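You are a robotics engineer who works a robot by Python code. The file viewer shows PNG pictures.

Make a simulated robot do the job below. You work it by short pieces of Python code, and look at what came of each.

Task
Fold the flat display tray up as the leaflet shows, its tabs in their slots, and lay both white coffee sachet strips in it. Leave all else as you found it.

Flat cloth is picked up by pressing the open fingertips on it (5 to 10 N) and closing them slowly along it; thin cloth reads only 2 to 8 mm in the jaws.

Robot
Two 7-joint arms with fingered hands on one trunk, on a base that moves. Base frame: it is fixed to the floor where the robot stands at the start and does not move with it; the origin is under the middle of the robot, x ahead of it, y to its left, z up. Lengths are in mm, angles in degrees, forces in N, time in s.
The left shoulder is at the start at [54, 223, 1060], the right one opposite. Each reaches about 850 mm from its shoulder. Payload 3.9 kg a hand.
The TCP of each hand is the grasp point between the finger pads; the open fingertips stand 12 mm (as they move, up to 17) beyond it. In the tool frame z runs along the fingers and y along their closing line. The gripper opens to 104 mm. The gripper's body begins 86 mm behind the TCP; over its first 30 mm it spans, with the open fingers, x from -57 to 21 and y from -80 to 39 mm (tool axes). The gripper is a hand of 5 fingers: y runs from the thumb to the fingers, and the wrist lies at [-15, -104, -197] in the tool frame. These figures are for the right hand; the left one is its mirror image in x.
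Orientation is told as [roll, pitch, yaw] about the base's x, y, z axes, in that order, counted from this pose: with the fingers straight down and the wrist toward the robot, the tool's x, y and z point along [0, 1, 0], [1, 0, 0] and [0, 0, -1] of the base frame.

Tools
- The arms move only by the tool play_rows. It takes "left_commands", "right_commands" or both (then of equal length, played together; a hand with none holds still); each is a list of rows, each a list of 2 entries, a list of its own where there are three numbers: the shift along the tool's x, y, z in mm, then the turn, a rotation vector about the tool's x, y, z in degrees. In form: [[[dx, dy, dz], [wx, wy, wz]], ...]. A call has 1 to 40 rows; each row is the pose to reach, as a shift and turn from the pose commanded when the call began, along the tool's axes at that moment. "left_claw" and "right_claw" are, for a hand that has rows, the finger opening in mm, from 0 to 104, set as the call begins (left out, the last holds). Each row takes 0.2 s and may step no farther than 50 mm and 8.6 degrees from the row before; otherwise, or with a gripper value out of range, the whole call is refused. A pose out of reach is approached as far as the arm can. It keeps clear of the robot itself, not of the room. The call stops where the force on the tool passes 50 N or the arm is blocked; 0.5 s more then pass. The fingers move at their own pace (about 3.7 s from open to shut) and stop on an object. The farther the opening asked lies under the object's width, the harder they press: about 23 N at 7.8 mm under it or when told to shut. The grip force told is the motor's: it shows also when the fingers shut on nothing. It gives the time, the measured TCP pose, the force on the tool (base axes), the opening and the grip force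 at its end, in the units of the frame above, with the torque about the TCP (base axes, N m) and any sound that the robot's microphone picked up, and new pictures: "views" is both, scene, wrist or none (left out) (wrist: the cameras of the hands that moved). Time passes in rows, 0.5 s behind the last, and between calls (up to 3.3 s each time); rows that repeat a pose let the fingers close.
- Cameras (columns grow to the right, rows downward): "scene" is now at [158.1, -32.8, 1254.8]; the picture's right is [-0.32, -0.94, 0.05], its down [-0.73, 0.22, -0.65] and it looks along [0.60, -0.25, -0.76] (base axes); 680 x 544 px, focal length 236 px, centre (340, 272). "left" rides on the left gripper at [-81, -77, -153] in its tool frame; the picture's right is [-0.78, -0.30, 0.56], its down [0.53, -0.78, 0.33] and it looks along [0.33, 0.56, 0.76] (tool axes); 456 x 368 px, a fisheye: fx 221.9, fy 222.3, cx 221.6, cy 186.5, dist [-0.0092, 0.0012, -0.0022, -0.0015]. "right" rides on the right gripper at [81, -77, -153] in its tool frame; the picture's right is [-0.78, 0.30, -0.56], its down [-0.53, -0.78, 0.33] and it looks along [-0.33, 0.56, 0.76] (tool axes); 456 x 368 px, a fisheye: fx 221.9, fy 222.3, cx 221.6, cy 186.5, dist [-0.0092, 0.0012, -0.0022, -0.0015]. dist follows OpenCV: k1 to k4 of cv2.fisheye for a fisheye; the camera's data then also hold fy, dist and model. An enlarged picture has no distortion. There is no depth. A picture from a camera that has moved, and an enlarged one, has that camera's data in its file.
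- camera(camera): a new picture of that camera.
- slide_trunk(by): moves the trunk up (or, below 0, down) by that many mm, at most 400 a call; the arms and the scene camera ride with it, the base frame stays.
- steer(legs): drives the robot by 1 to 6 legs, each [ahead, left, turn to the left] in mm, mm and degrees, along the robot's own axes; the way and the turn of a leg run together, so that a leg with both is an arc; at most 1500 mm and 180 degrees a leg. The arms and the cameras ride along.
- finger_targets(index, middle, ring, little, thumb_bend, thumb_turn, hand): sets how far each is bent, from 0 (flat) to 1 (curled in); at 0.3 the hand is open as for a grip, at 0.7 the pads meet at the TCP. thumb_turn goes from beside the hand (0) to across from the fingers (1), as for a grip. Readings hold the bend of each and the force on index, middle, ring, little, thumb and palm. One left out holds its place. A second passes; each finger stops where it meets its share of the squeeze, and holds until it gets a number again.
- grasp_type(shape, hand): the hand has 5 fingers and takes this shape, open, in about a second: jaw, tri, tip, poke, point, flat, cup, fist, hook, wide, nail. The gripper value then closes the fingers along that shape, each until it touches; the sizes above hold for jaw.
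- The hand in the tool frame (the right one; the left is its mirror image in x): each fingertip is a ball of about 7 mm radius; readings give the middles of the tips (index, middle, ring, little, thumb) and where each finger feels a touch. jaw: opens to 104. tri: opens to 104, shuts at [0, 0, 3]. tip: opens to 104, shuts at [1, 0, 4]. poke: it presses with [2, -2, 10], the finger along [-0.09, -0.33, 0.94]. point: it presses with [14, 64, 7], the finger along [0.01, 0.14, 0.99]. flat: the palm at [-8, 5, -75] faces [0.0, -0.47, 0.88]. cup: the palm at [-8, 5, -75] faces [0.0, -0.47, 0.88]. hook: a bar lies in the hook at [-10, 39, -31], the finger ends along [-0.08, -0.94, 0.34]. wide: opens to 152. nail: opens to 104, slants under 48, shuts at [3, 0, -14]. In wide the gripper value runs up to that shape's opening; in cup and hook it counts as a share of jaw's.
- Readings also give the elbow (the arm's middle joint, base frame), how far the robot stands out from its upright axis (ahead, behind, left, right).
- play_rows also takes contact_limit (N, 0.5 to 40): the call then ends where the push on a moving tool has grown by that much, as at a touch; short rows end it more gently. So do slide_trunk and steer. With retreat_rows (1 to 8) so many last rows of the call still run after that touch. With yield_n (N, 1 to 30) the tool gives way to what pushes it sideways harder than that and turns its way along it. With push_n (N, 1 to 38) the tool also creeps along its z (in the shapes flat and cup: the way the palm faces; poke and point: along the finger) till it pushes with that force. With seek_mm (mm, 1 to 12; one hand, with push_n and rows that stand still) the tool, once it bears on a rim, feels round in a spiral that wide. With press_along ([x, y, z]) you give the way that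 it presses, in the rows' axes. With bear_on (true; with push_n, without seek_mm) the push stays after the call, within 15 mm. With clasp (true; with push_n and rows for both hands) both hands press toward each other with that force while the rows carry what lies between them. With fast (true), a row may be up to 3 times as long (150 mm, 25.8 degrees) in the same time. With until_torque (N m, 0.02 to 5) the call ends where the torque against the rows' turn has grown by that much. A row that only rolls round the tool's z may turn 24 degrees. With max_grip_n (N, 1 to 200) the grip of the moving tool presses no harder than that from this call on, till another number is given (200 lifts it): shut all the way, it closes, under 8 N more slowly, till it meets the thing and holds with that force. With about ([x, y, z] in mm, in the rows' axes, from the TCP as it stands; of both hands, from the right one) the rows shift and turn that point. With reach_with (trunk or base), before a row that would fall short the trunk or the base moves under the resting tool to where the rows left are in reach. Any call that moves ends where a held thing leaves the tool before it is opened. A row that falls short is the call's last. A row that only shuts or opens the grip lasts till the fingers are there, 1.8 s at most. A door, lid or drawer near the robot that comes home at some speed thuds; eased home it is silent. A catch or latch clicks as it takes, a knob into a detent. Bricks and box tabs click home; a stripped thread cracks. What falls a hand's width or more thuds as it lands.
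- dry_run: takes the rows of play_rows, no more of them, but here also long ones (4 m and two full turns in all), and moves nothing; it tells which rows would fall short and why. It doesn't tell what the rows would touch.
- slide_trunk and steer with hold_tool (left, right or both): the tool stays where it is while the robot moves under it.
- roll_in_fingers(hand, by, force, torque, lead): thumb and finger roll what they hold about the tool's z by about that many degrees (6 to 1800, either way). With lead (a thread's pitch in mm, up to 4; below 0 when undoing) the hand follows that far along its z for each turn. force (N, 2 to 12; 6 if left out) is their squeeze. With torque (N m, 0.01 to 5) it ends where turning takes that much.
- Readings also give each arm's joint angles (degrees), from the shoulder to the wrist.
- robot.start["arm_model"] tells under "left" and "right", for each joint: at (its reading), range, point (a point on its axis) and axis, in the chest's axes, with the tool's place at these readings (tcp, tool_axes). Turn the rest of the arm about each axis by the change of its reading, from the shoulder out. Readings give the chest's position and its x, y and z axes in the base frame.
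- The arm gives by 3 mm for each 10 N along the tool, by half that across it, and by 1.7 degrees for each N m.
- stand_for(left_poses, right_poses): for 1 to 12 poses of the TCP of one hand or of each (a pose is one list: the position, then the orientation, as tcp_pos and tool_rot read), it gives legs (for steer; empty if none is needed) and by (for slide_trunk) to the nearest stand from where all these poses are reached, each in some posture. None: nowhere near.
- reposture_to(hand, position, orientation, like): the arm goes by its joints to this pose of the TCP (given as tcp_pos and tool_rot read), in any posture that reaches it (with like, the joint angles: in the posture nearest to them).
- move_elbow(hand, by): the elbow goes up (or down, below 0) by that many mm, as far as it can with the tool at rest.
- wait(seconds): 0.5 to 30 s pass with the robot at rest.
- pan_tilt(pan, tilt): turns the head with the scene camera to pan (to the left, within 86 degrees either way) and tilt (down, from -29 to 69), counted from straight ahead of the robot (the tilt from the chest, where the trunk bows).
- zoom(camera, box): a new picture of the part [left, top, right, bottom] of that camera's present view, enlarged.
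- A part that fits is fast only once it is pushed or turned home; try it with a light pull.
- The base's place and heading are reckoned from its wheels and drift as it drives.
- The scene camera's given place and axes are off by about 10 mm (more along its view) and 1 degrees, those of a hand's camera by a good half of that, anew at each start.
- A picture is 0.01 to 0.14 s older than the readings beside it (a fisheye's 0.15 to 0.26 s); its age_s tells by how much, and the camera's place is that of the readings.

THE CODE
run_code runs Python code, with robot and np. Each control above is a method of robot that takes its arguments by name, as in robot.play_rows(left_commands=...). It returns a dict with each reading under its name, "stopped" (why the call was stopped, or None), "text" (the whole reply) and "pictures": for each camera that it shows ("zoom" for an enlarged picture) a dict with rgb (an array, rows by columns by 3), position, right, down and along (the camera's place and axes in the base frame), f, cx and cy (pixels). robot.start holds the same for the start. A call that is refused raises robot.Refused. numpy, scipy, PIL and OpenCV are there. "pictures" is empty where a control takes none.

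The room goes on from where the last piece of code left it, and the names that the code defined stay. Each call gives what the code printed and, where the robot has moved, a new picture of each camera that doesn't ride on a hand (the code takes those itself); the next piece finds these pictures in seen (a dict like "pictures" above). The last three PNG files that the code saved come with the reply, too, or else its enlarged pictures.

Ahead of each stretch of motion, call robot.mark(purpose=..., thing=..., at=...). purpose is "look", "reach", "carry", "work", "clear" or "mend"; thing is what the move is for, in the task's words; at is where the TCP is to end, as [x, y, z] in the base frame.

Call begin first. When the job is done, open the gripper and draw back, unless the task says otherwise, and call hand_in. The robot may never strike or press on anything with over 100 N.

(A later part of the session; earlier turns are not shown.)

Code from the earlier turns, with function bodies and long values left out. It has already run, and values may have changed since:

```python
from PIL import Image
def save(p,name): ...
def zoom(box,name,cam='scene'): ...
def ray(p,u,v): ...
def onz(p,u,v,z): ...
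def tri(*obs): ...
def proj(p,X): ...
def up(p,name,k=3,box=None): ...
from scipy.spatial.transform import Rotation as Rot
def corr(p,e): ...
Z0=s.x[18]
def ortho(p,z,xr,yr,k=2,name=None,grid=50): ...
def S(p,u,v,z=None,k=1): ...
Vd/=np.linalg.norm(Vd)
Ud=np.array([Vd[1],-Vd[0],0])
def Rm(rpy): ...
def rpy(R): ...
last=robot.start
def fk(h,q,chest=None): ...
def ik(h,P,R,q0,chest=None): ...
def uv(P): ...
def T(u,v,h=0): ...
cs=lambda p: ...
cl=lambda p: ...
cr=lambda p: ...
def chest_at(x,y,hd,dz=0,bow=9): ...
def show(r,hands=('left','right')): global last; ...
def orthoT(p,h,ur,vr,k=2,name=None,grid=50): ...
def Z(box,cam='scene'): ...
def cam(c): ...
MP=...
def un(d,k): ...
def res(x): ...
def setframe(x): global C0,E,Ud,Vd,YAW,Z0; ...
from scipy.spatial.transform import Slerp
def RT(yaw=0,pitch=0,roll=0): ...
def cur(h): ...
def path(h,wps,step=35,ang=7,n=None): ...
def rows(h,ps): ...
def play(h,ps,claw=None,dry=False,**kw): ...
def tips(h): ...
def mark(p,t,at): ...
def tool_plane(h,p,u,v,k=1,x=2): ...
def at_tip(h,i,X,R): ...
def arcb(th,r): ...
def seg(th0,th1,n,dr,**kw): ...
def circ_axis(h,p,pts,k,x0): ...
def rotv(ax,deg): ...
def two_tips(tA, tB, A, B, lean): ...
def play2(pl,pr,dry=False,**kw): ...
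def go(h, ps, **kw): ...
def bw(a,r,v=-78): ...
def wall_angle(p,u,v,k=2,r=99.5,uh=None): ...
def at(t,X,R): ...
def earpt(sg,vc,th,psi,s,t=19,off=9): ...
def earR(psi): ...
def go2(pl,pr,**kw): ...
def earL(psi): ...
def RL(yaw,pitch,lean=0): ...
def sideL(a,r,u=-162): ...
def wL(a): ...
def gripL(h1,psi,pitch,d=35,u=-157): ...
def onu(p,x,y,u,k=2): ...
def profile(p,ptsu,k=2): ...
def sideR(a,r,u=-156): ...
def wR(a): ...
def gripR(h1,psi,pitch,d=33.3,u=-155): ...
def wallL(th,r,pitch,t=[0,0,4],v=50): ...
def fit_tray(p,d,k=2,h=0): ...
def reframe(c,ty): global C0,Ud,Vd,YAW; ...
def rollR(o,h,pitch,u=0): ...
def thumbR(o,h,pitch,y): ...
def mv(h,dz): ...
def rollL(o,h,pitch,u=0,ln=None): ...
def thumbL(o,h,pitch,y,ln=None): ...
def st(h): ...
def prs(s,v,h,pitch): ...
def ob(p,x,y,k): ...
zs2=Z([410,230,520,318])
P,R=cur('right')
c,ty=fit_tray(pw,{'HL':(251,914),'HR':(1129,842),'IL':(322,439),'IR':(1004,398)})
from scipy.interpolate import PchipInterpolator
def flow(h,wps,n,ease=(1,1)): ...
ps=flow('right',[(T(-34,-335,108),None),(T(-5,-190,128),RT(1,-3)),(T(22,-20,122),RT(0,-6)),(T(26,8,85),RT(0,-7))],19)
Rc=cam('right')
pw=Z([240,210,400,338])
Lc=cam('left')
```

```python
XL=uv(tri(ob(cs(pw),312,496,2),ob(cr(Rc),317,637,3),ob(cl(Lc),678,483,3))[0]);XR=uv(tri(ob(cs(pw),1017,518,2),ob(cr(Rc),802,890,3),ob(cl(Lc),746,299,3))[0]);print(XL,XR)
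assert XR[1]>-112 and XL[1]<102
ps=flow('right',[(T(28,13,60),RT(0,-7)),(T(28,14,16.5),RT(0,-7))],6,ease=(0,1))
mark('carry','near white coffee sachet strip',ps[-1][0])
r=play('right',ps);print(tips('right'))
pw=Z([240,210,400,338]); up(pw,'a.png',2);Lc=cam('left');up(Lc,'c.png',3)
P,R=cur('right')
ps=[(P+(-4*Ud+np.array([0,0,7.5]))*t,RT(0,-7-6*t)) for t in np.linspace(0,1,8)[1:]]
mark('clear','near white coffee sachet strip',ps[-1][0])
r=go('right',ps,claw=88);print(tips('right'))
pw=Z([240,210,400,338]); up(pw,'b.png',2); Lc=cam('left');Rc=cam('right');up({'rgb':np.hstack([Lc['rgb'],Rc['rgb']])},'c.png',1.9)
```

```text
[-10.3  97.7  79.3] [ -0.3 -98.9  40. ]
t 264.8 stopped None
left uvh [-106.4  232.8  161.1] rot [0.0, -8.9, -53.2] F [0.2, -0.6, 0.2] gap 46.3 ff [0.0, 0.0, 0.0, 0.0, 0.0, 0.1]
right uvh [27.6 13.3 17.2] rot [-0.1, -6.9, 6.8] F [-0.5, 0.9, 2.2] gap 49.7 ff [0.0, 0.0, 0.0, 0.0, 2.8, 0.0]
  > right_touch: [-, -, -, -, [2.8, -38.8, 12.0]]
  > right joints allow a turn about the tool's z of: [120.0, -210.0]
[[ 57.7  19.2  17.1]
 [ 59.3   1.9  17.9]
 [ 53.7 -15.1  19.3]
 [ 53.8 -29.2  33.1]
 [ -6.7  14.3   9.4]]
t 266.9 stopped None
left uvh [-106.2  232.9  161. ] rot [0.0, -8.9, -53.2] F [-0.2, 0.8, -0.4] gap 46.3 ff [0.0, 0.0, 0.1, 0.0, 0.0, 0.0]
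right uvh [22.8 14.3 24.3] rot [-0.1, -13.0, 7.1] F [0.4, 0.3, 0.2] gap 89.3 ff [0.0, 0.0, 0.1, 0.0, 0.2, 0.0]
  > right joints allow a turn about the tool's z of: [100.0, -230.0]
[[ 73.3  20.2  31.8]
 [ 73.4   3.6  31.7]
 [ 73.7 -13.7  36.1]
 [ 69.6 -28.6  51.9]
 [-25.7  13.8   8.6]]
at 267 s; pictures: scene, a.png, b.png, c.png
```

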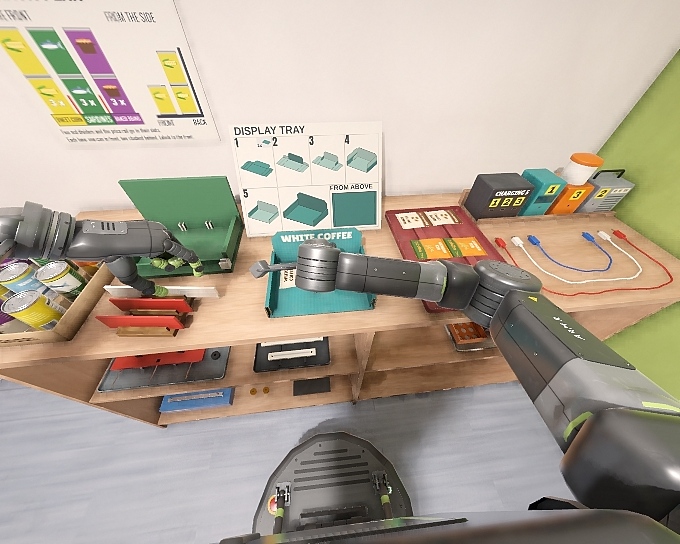

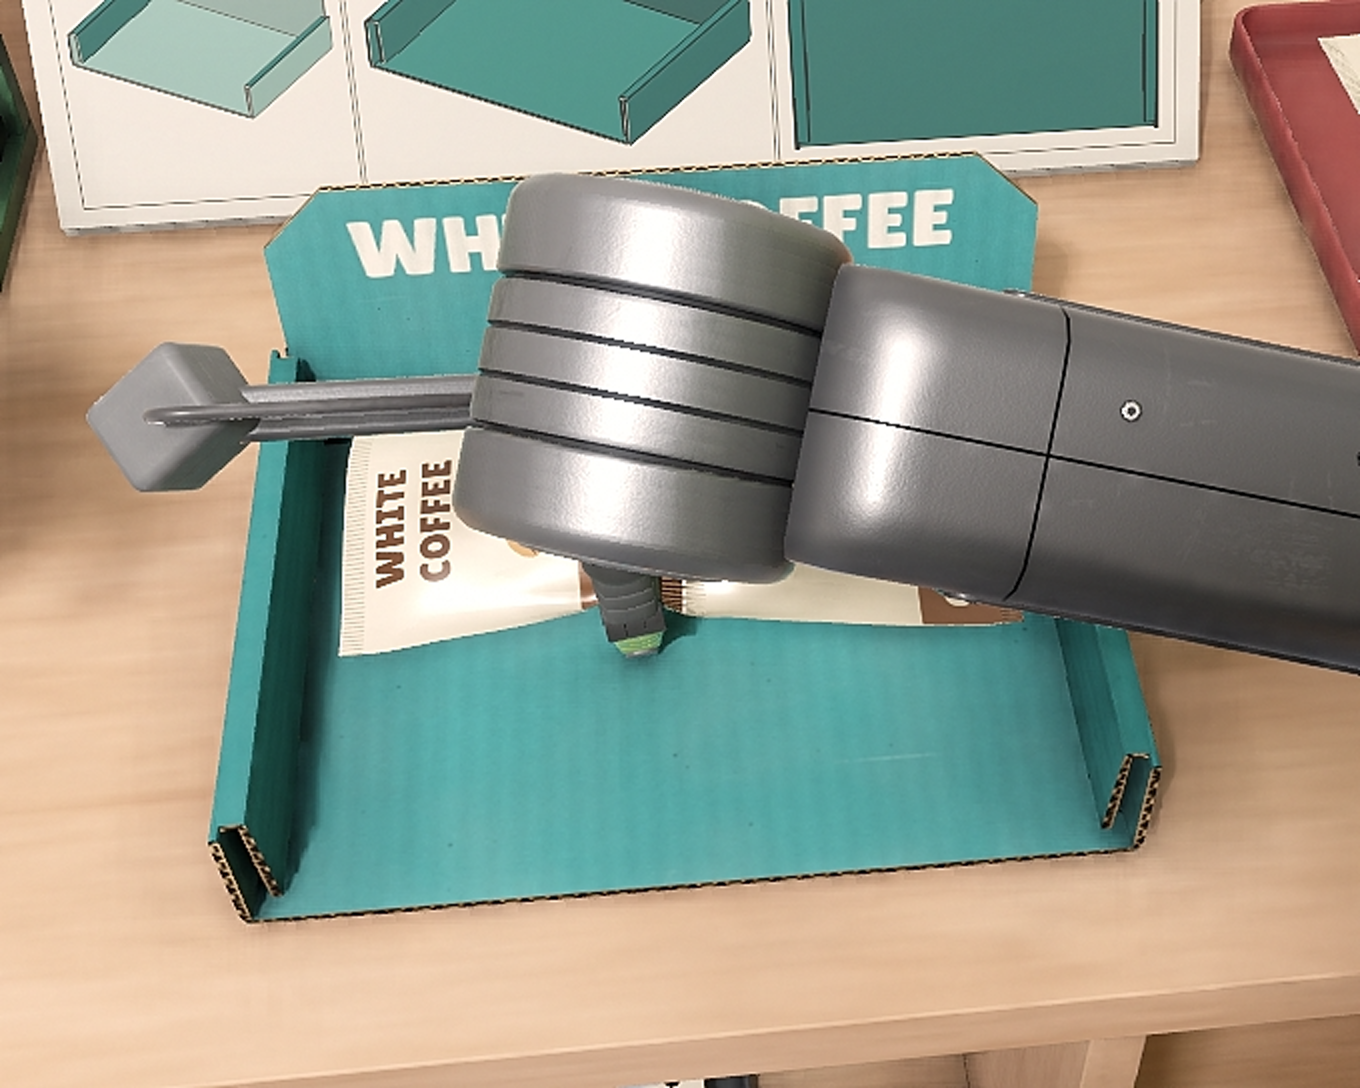

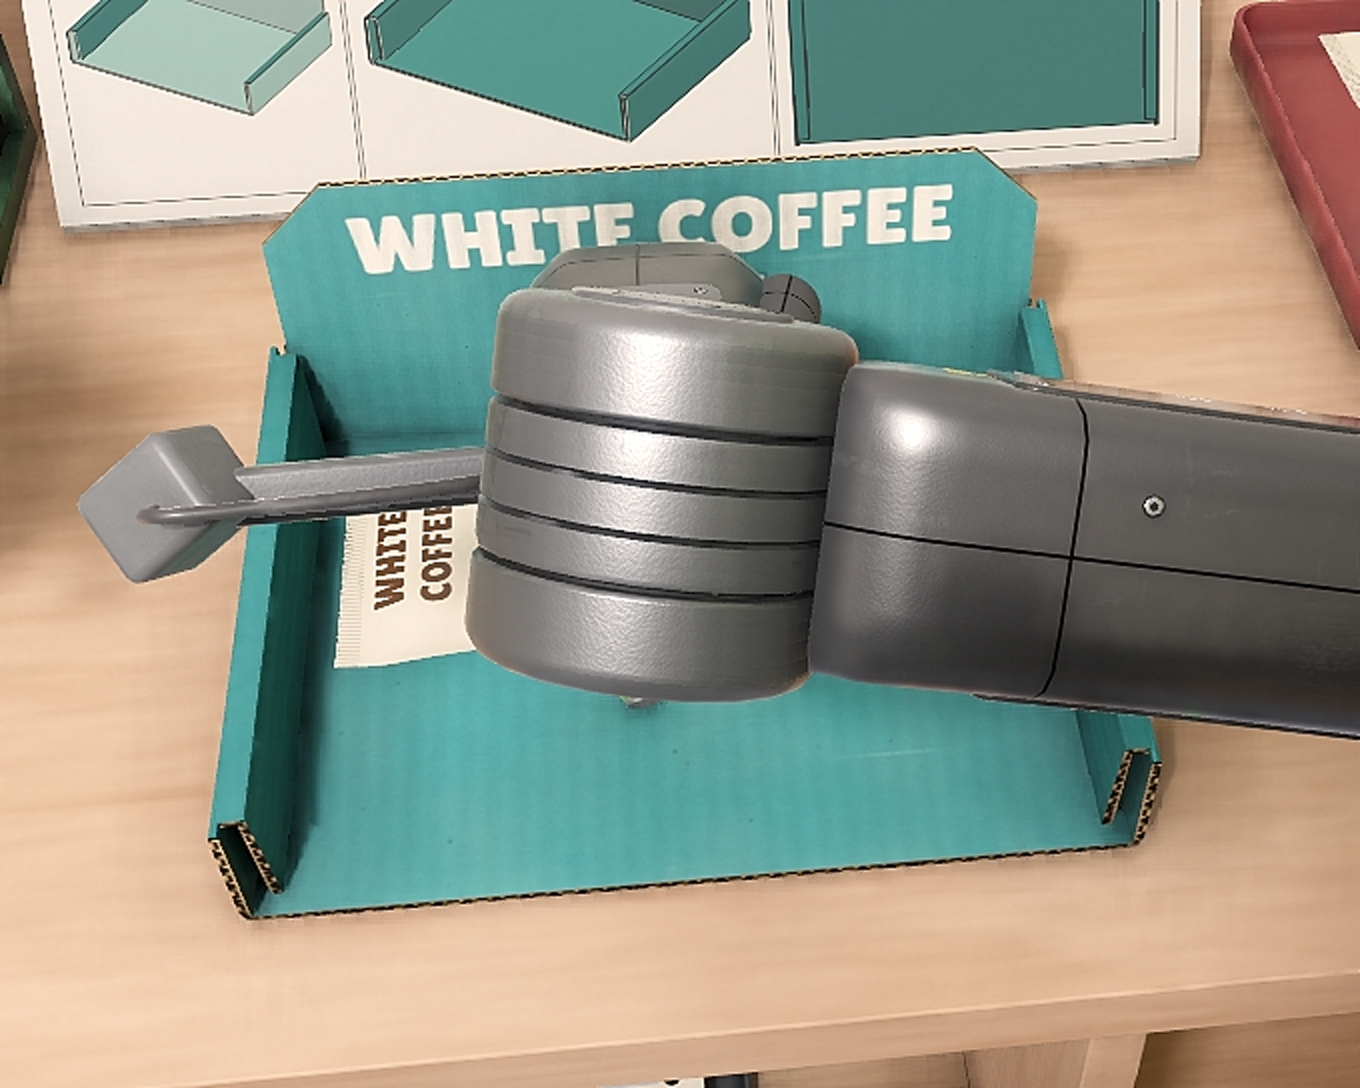

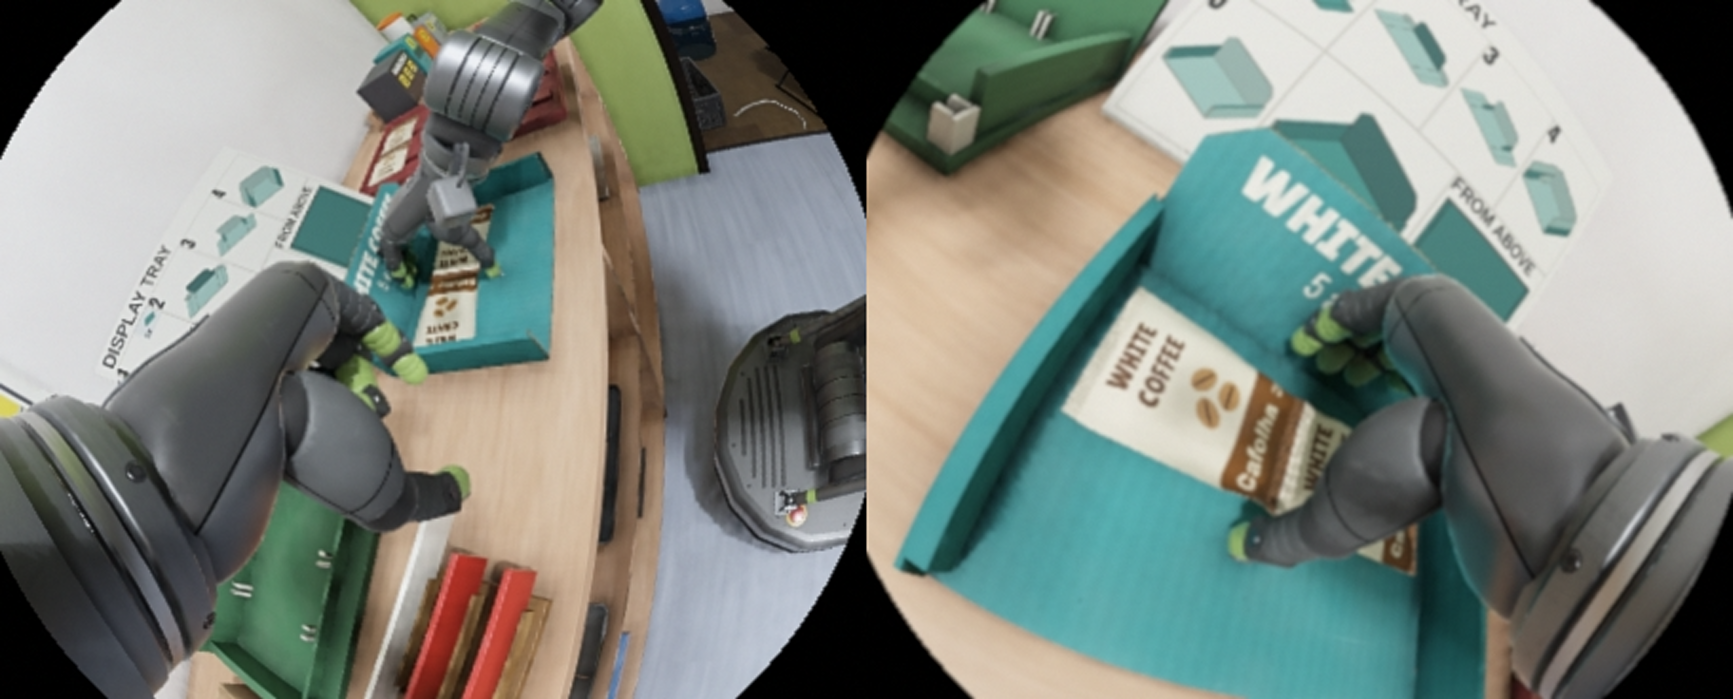

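```python
ps=flow('right',[(T(14,4,70),RT(0,-11)),(T(6,-165,100),RT(1,-6)),(T(125,-310,92),RT(3,-2)),(T(233,-362,48),RT(3.3,0))],20)
mark('reach','far white coffee sachet strip',T(233,-362,15))
r=go('right',ps,claw=92);print(tips('right'))
Rc=cam('right');up(Rc,'a.png',3)
zs3=Z([385,170,495,258]); up(zs3,'b.png',2);pw=Z([240,210,400,338]); up(pw,'c.png',2)
```

```text
t 272.0 stopped None
left uvh [-106.2  232.3  161.1] rot [0.0, -8.9, -53.2] F [-1.1, 0.2, -0.3] gap 46.3 ff [0.0, 0.1, 0.0, 0.0, 0.1, 0.1]
right uvh [ 235.7 -362.7   46. ] rot [0.3, -0.2, 10.3] F [0.3, -0.1, 0.0] gap 91.1 ff [0.0, 0.0, 0.0, 0.0, 0.1, 0.0]
  > right joints allow a turn about the tool's z of: [50.0, -10.0]
[[ 287.8 -353.8   42.5]
 [ 289.  -370.5   41.7]
 [ 290.2 -387.4   45.2]
 [ 291.3 -401.8   63.1]
 [ 181.9 -366.3   43. ]]
at 272 s; pictures: scene, a.png, b.png, c.png
```

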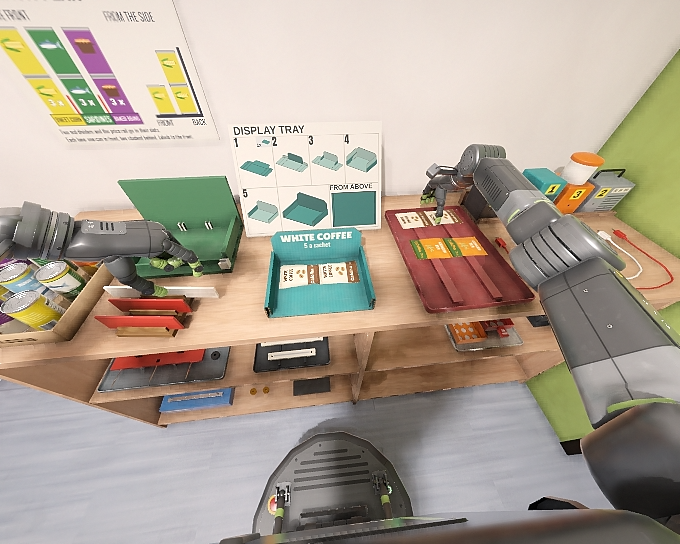

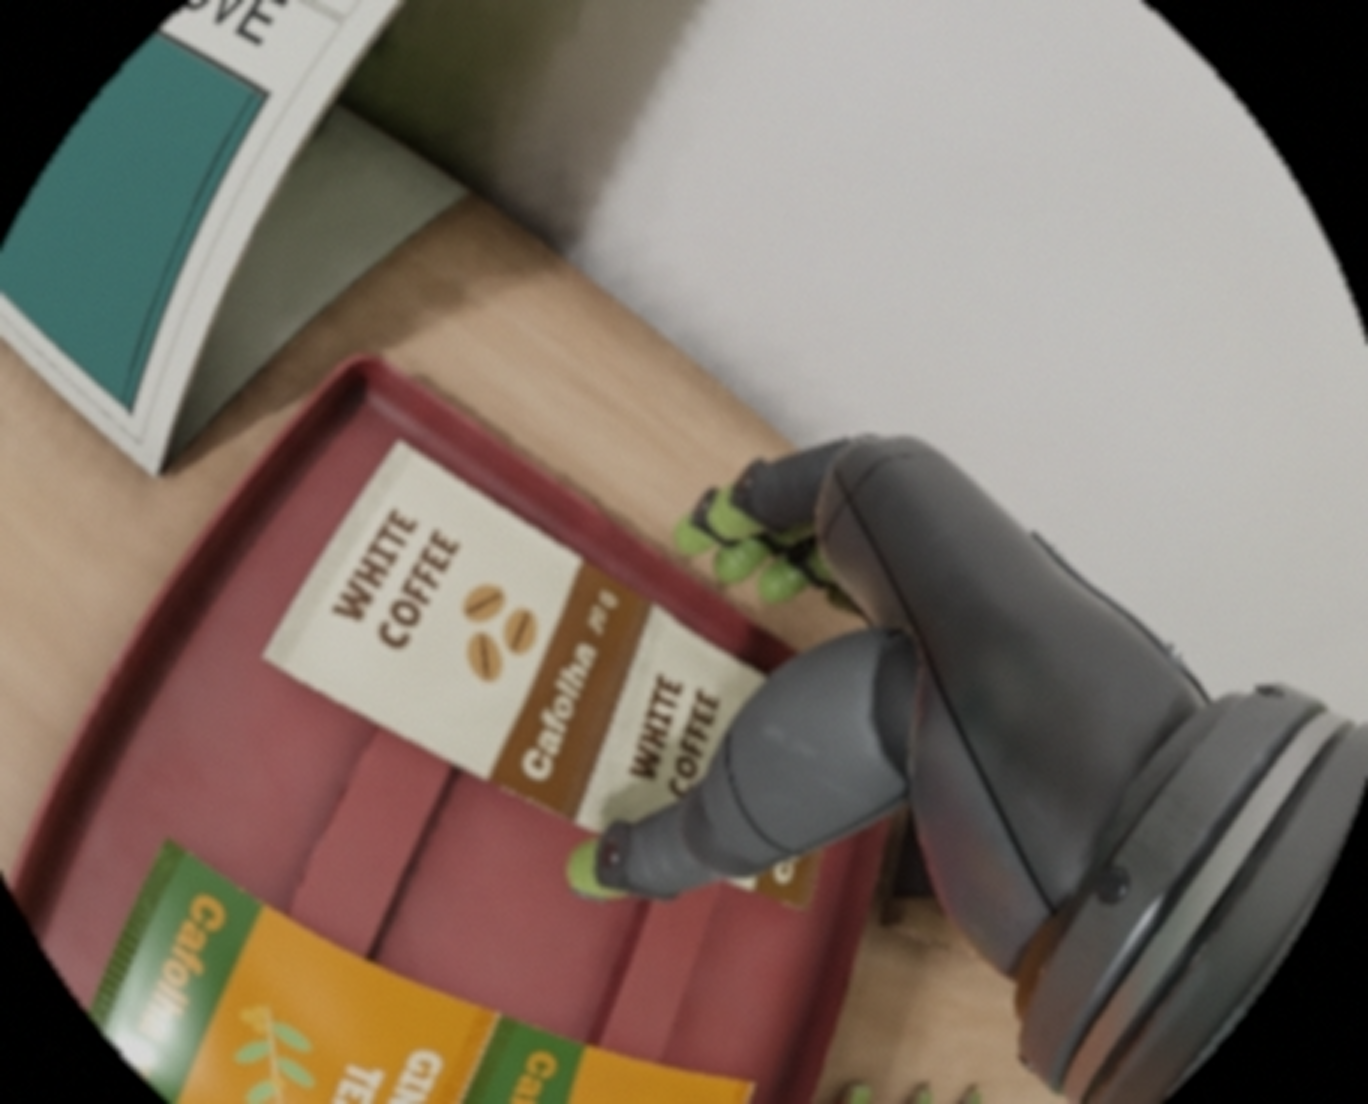

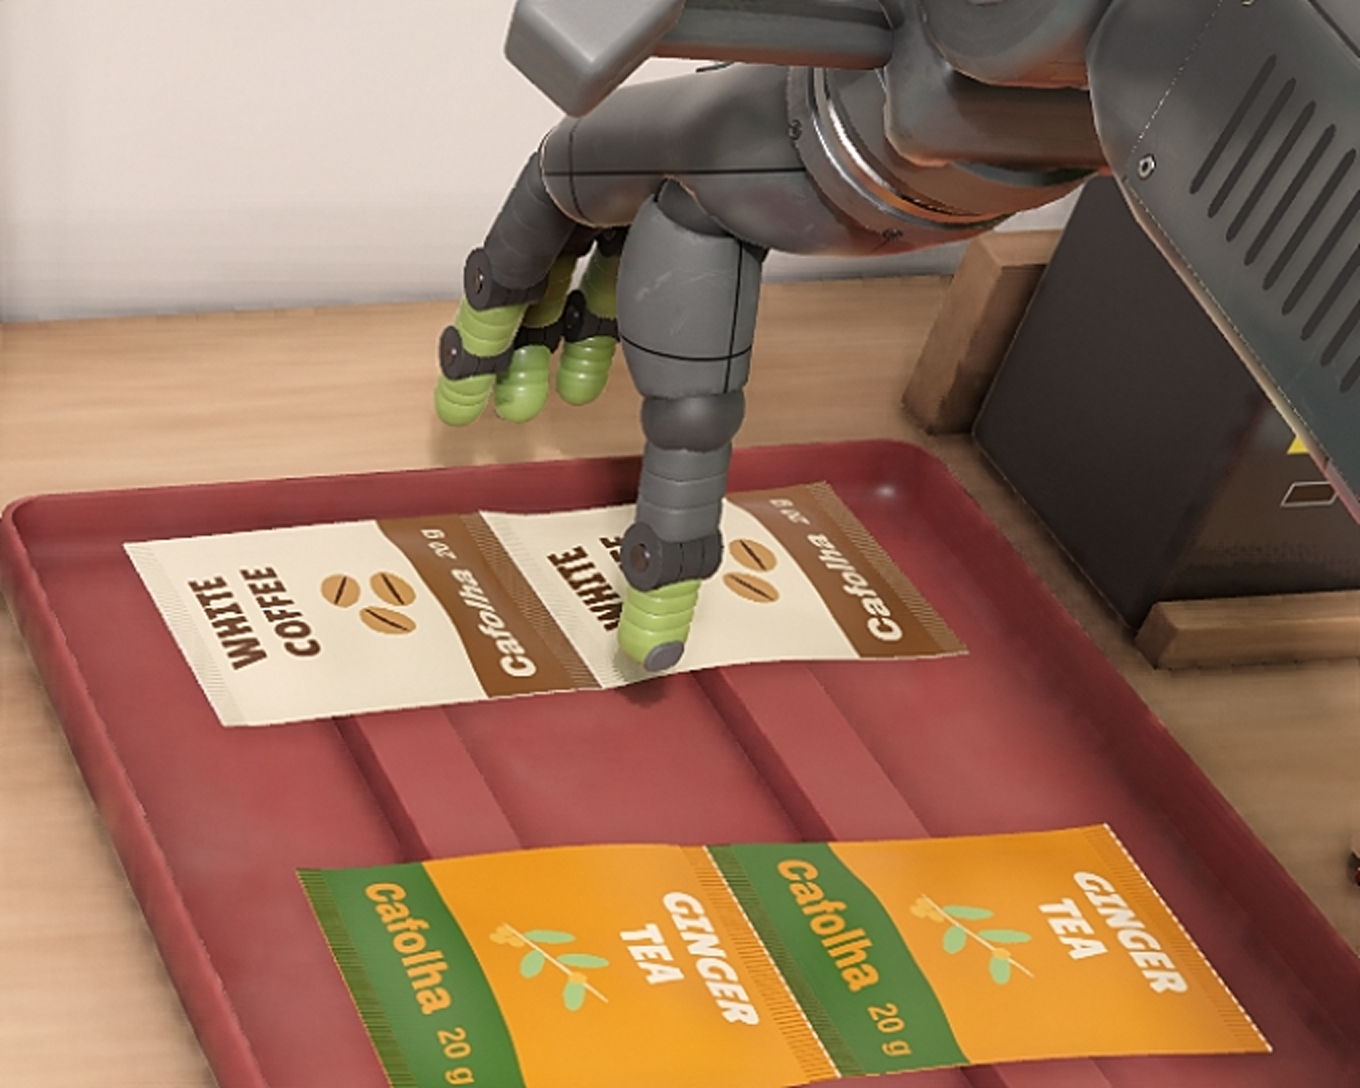

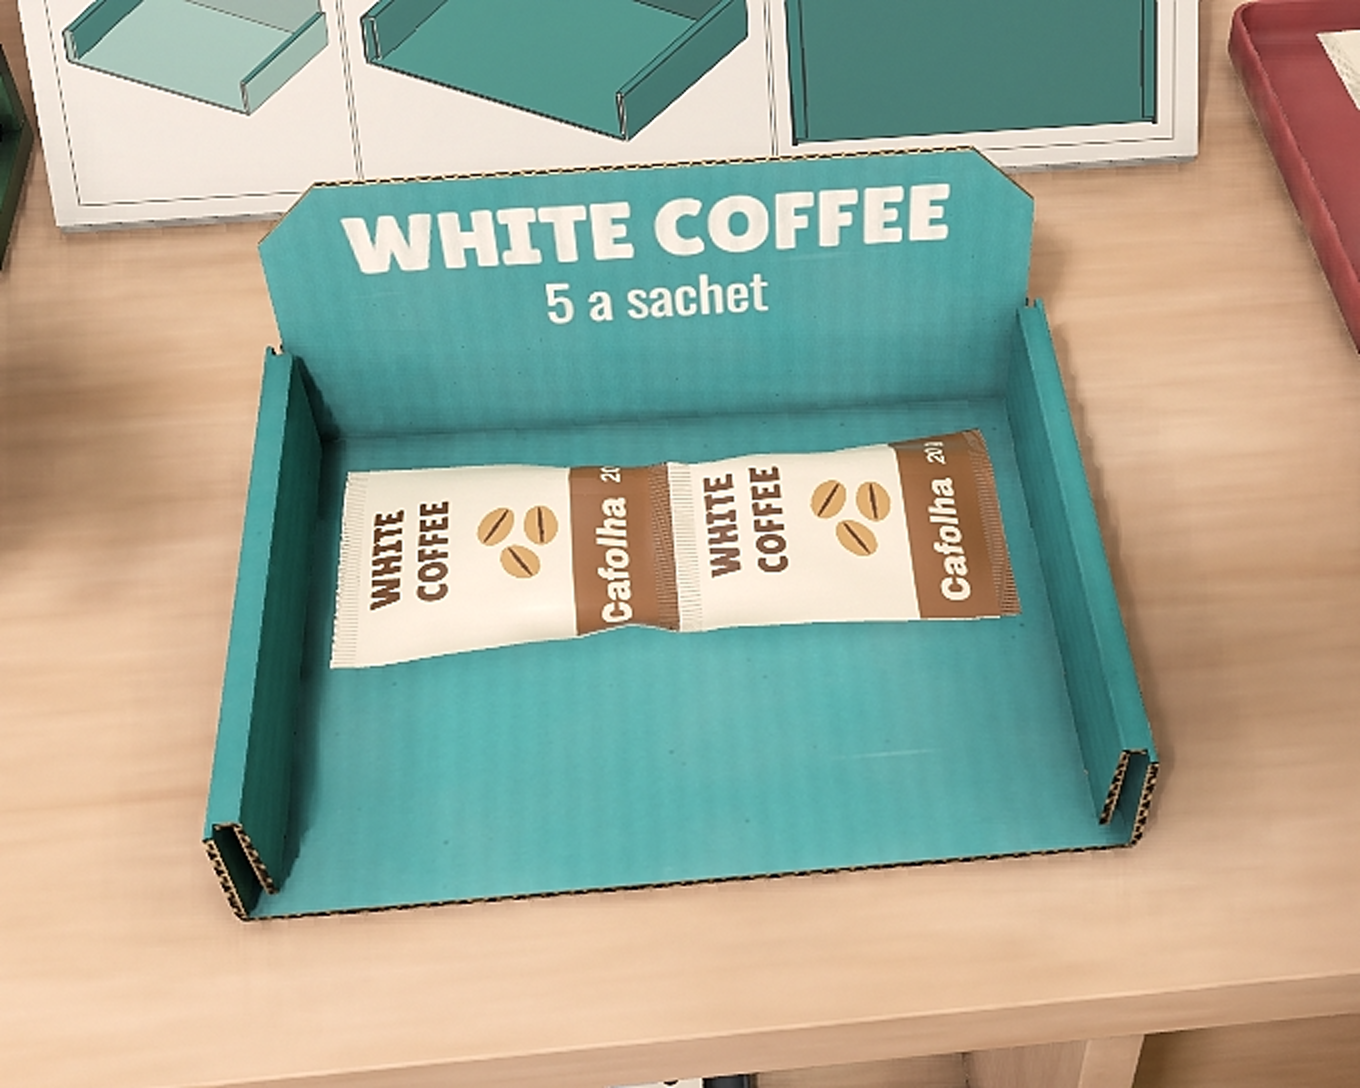

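```python
pts={'BL':((123,545),(399,440)),'FL':((223,726),(262,655)),'BM':((479,512),(652,603)),'FM':((601,688),(574,823)),'FR':((969,654),(805,909)),'teaBL':((297,869),(167,838)),'teaBM':((705,846),(499,1014)),'idx':((462,401),(697,534)),'thumb':((651,640),(594,870))}
for n,(a,c_) in pts.items():
    X,e_=tri(ob(cs(zs3),*a,2),ob(cr(Rc),*c_,3));print(n,uv(X),e_,'| h13:',uv(S(zs3,*a,z=Z0+13,k=2))[:2],uv(onz(*ob(cr(Rc),*c_,3),Z0+13))[:2])
for h in (12,16,20,24): print(h,uv(S(zs3,440,467,z=Z0+h,k=2)),uv(onz(*ob(cr(Rc),665,560,3),Z0+h)))
print([uv(S(pw,*q,z=Z0+4,k=2)) for q in [(348,472),(329,667),(978,429),(1022,614),(680,631)]])
a_=orthoT(cs(zs3),13,(120,330),(-520,-230),2.6,None,grid=25);b_=orthoT(cr(Rc),13,(120,330),(-520,-230),2.6,None,grid=25)
Image.fromarray(np.hstack([a_,b_])).save('a.png')
```

```text
BL [ 264.2 -261.9   16.2] [2.4, 2.4] | h13: [ 265.7 -264.6] [ 268.1 -259.6]
FL [ 184.1 -266.9   16. ] [1.8, 1.8] | h13: [ 186.4 -270. ] [ 185.6 -265. ]
BM [ 274.8 -366.5   12. ] [2.0, 2.0] | h13: [ 272.8 -367.6] [ 275.  -364.2]
FM [ 191.8 -370.8   14.3] [0.8, 0.8] | h13: [ 193.5 -372.7] [ 192.2 -370.5]
FR [ 200.2 -476.2   12.2] [0.2, 0.2] | h13: [ 199.3 -475.6] [ 200.  -475.1]
teaBL [ 127.1 -269.2   17. ] [1.1, 1.1] | h13: [ 130.9 -272.5] [ 127.  -267.8]
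teaBM [ 127.1 -372.4   16.1] [0.4, 0.4] | h13: [ 130.5 -375.4] [ 126.7 -373.3]
idx [ 293.4 -361.4   35.8] [1.8, 1.8] | h13: [ 327.3 -381.5] [ 313.1 -369.7]
thumb [ 177.6 -370.3   39.9] [0.5, 0.5] | h13: [ 212.3 -393.5] [ 181.5 -383.2]
12 [ 296.5 -364.7   12. ] [ 294.4 -362.3   12. ]
16 [ 290.7 -361.6   16. ] [ 291.5 -360.8   16. ]
20 [ 284.8 -358.5   20. ] [ 288.6 -359.2   20. ]
24 [ 279.  -355.4   24. ] [ 285.7 -357.7   24. ]
[array([ 69.3, 103.9,   4. ]), array([ -9.6, 104.6,   4. ]), array([  70.4, -100.6,    4. ]), array([  -8.4, -102.6,    4. ]), array([-5.5,  1. ,  4. ])]
at 272 s; pictures: a.png
```

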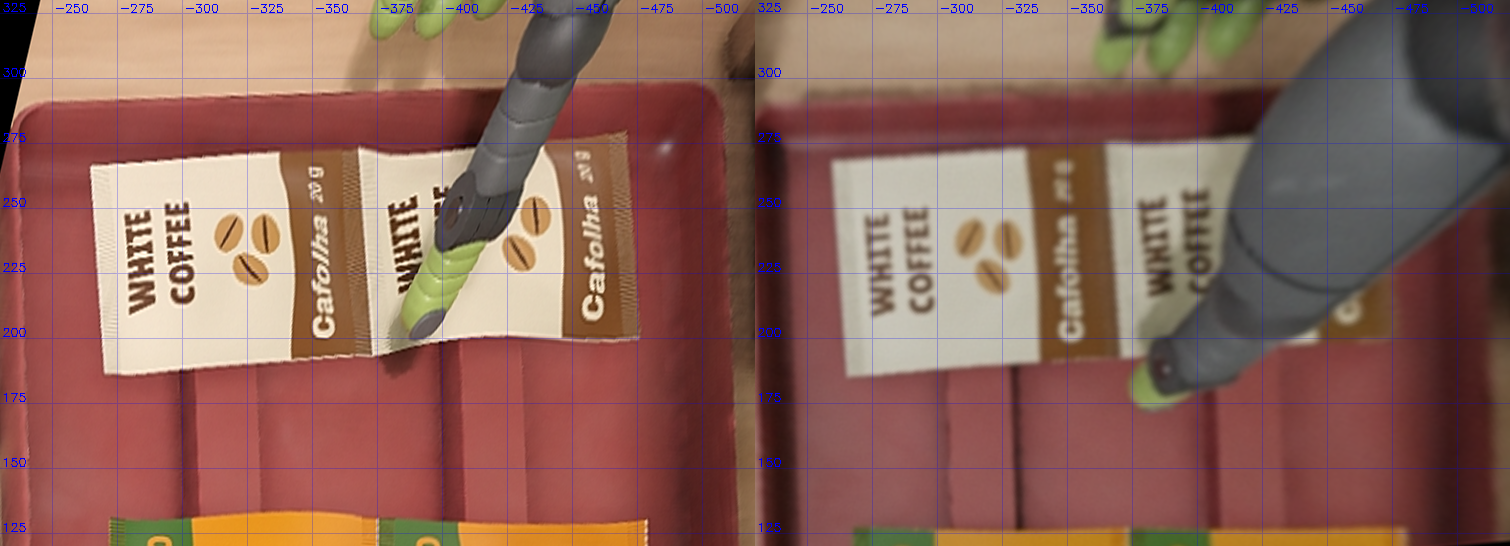

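```python
Rg=RT(3.3,0)
ps=[(T(*q),Rg) for q in [(230.5,-361,37),(228,-360.5,28),(227,-360.5,22),(225.5,-360.5,18.5),(223,-360.5,15.5)]]
mark('reach','far white coffee sachet strip',ps[-1][0])
r=go('right',ps,contact_limit=3);print(tips('right'))
if not r['stopped']:
    r=robot.play_rows(right_commands=[[[0,0,0],[0,0,0]]],right_claw=70,max_grip_n=8);show(r);print(tips('right'),last['right_grasp_force'])
Rc=cam('right');up(Rc,'a.png',3)
zs3=Z([385,170,495,258]); up(zs3,'b.png',2)
```

```text
t 273.9 stopped None
left uvh [-106.5  231.7  161.9] rot [0.0, -8.9, -53.2] F [0.3, 0.4, 0.0] gap 46.3 ff [0.0, 0.1, 0.0, 0.0, 0.0, 0.0]
right uvh [ 220.5 -360.6   15.7] rot [0.3, -0.3, 10.3] F [0.1, -0.1, 0.0] gap 91.2 ff [0.0, 0.0, 0.0, 0.0, 0.0, 0.1]
  > right joints allow a turn about the tool's z of: [60.0, -10.0]
[[ 272.6 -351.7   12.3]
 [ 273.8 -368.3   11.4]
 [ 275.  -385.3   15. ]
 [ 276.  -399.6   32.9]
 [ 166.6 -364.2   12.6]]
t 275.4 stopped None
left uvh [-106.4  231.7  161.8] rot [0.0, -8.9, -53.2] F [0.1, 0.4, -0.3] gap 46.3 ff [0.1, 0.1, 0.0, 0.0, 0.1, 0.1]
right uvh [ 220.5 -360.3   15.2] rot [0.3, -0.2, 10.3] F [0.8, 0.0, 0.9] gap 56.1 ff [0.0, 0.1, 0.0, 0.0, 0.0, 0.1]
  > left_mean force: [0.0, -0.09, -0.02]
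  > right_mean force: [0.37, 0.19, -0.2]
  > right joints allow a turn about the tool's z of: [60.0, -10.0]
[[ 255.1 -352.2   10.4]
 [ 258.1 -369.2   11.1]
 [ 256.4 -385.4   15.5]
 [ 257.7 -401.2   27.4]
 [ 187.7 -361.4   12.5]] 1.9
at 276 s; pictures: scene, a.png, b.png
```

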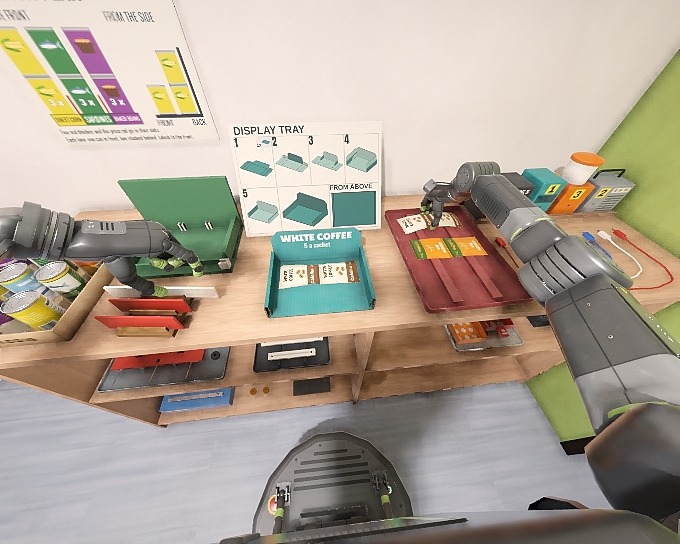

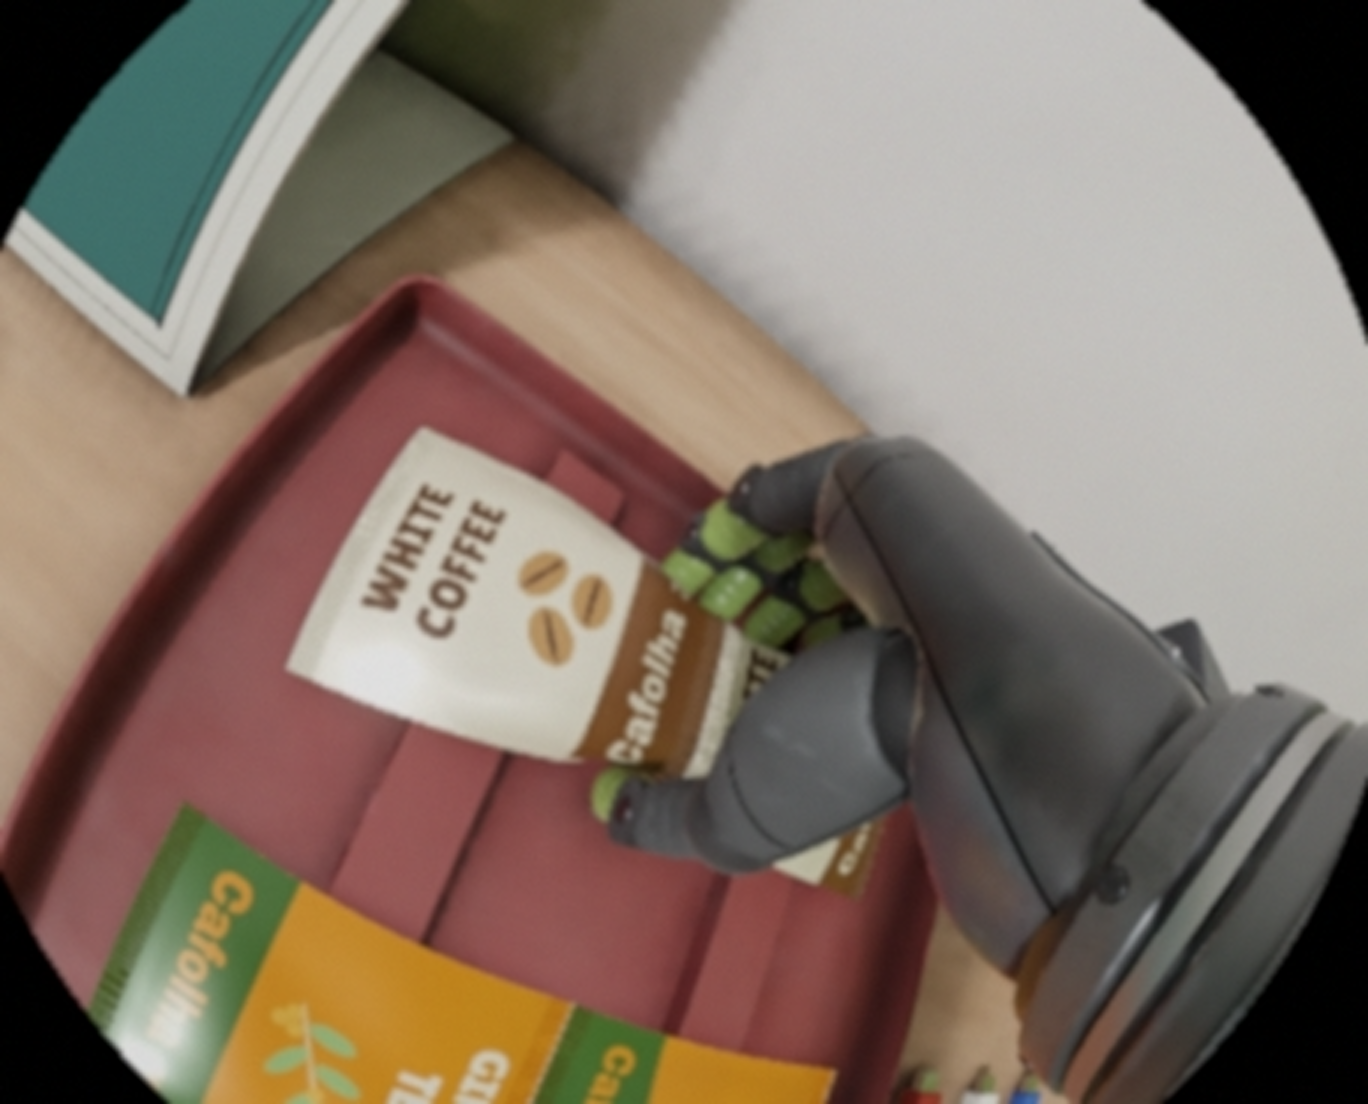

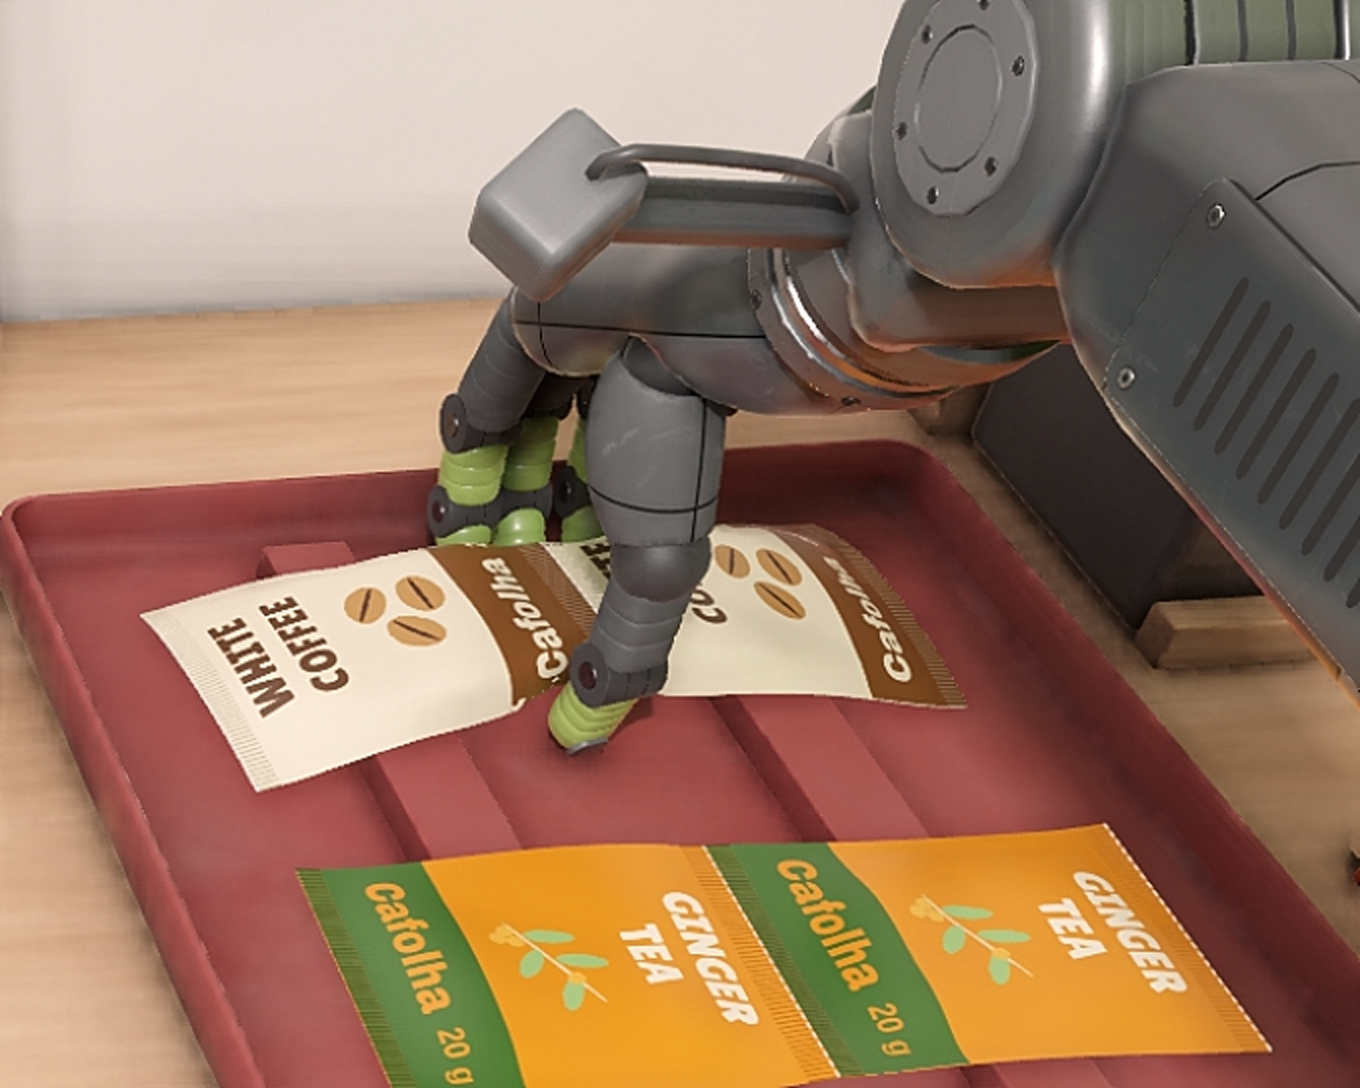

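```python
P,R=cur('right')
ps=[(P+[0,0,d]-Ud*b_,None) for d,b_ in ((4,0),(11,0),(21,0),(34,2),(50,6),(66,12),(78,20))]
mark('carry','far white coffee sachet strip',T(-44,9,17))
r=play('right',ps);print(tips('right'),last['right_grasp_force'])
Rc=cam('right');up(Rc,'a.png',3)
zs3=Z([385,160,505,256]); up(zs3,'b.png',2)
```

```text
t 277.8 stopped None
left uvh [-106.4  231.4  161.9] rot [0.0, -8.9, -53.2] F [-0.6, -0.5, 0.4] gap 46.3 ff [0.0, 0.1, 0.0, 0.1, 0.1, 0.0]
right uvh [ 198.3 -361.4   94.1] rot [0.2, 0.2, 10.2] F [-0.6, 1.0, -0.3] gap 47.3 ff [0.1, 0.1, 0.1, 0.1, 0.0, 0.0]
  > right joints allow a turn about the tool's z of: [80.0, -30.0]
[[ 228.8 -353.7   90.2]
 [ 229.3 -369.7   90.8]
 [ 225.8 -387.4   92.9]
 [ 228.5 -402.7  105. ]
 [ 165.5 -362.5   91.6]] 0.4
at 278 s; pictures: scene, a.png, b.png
```

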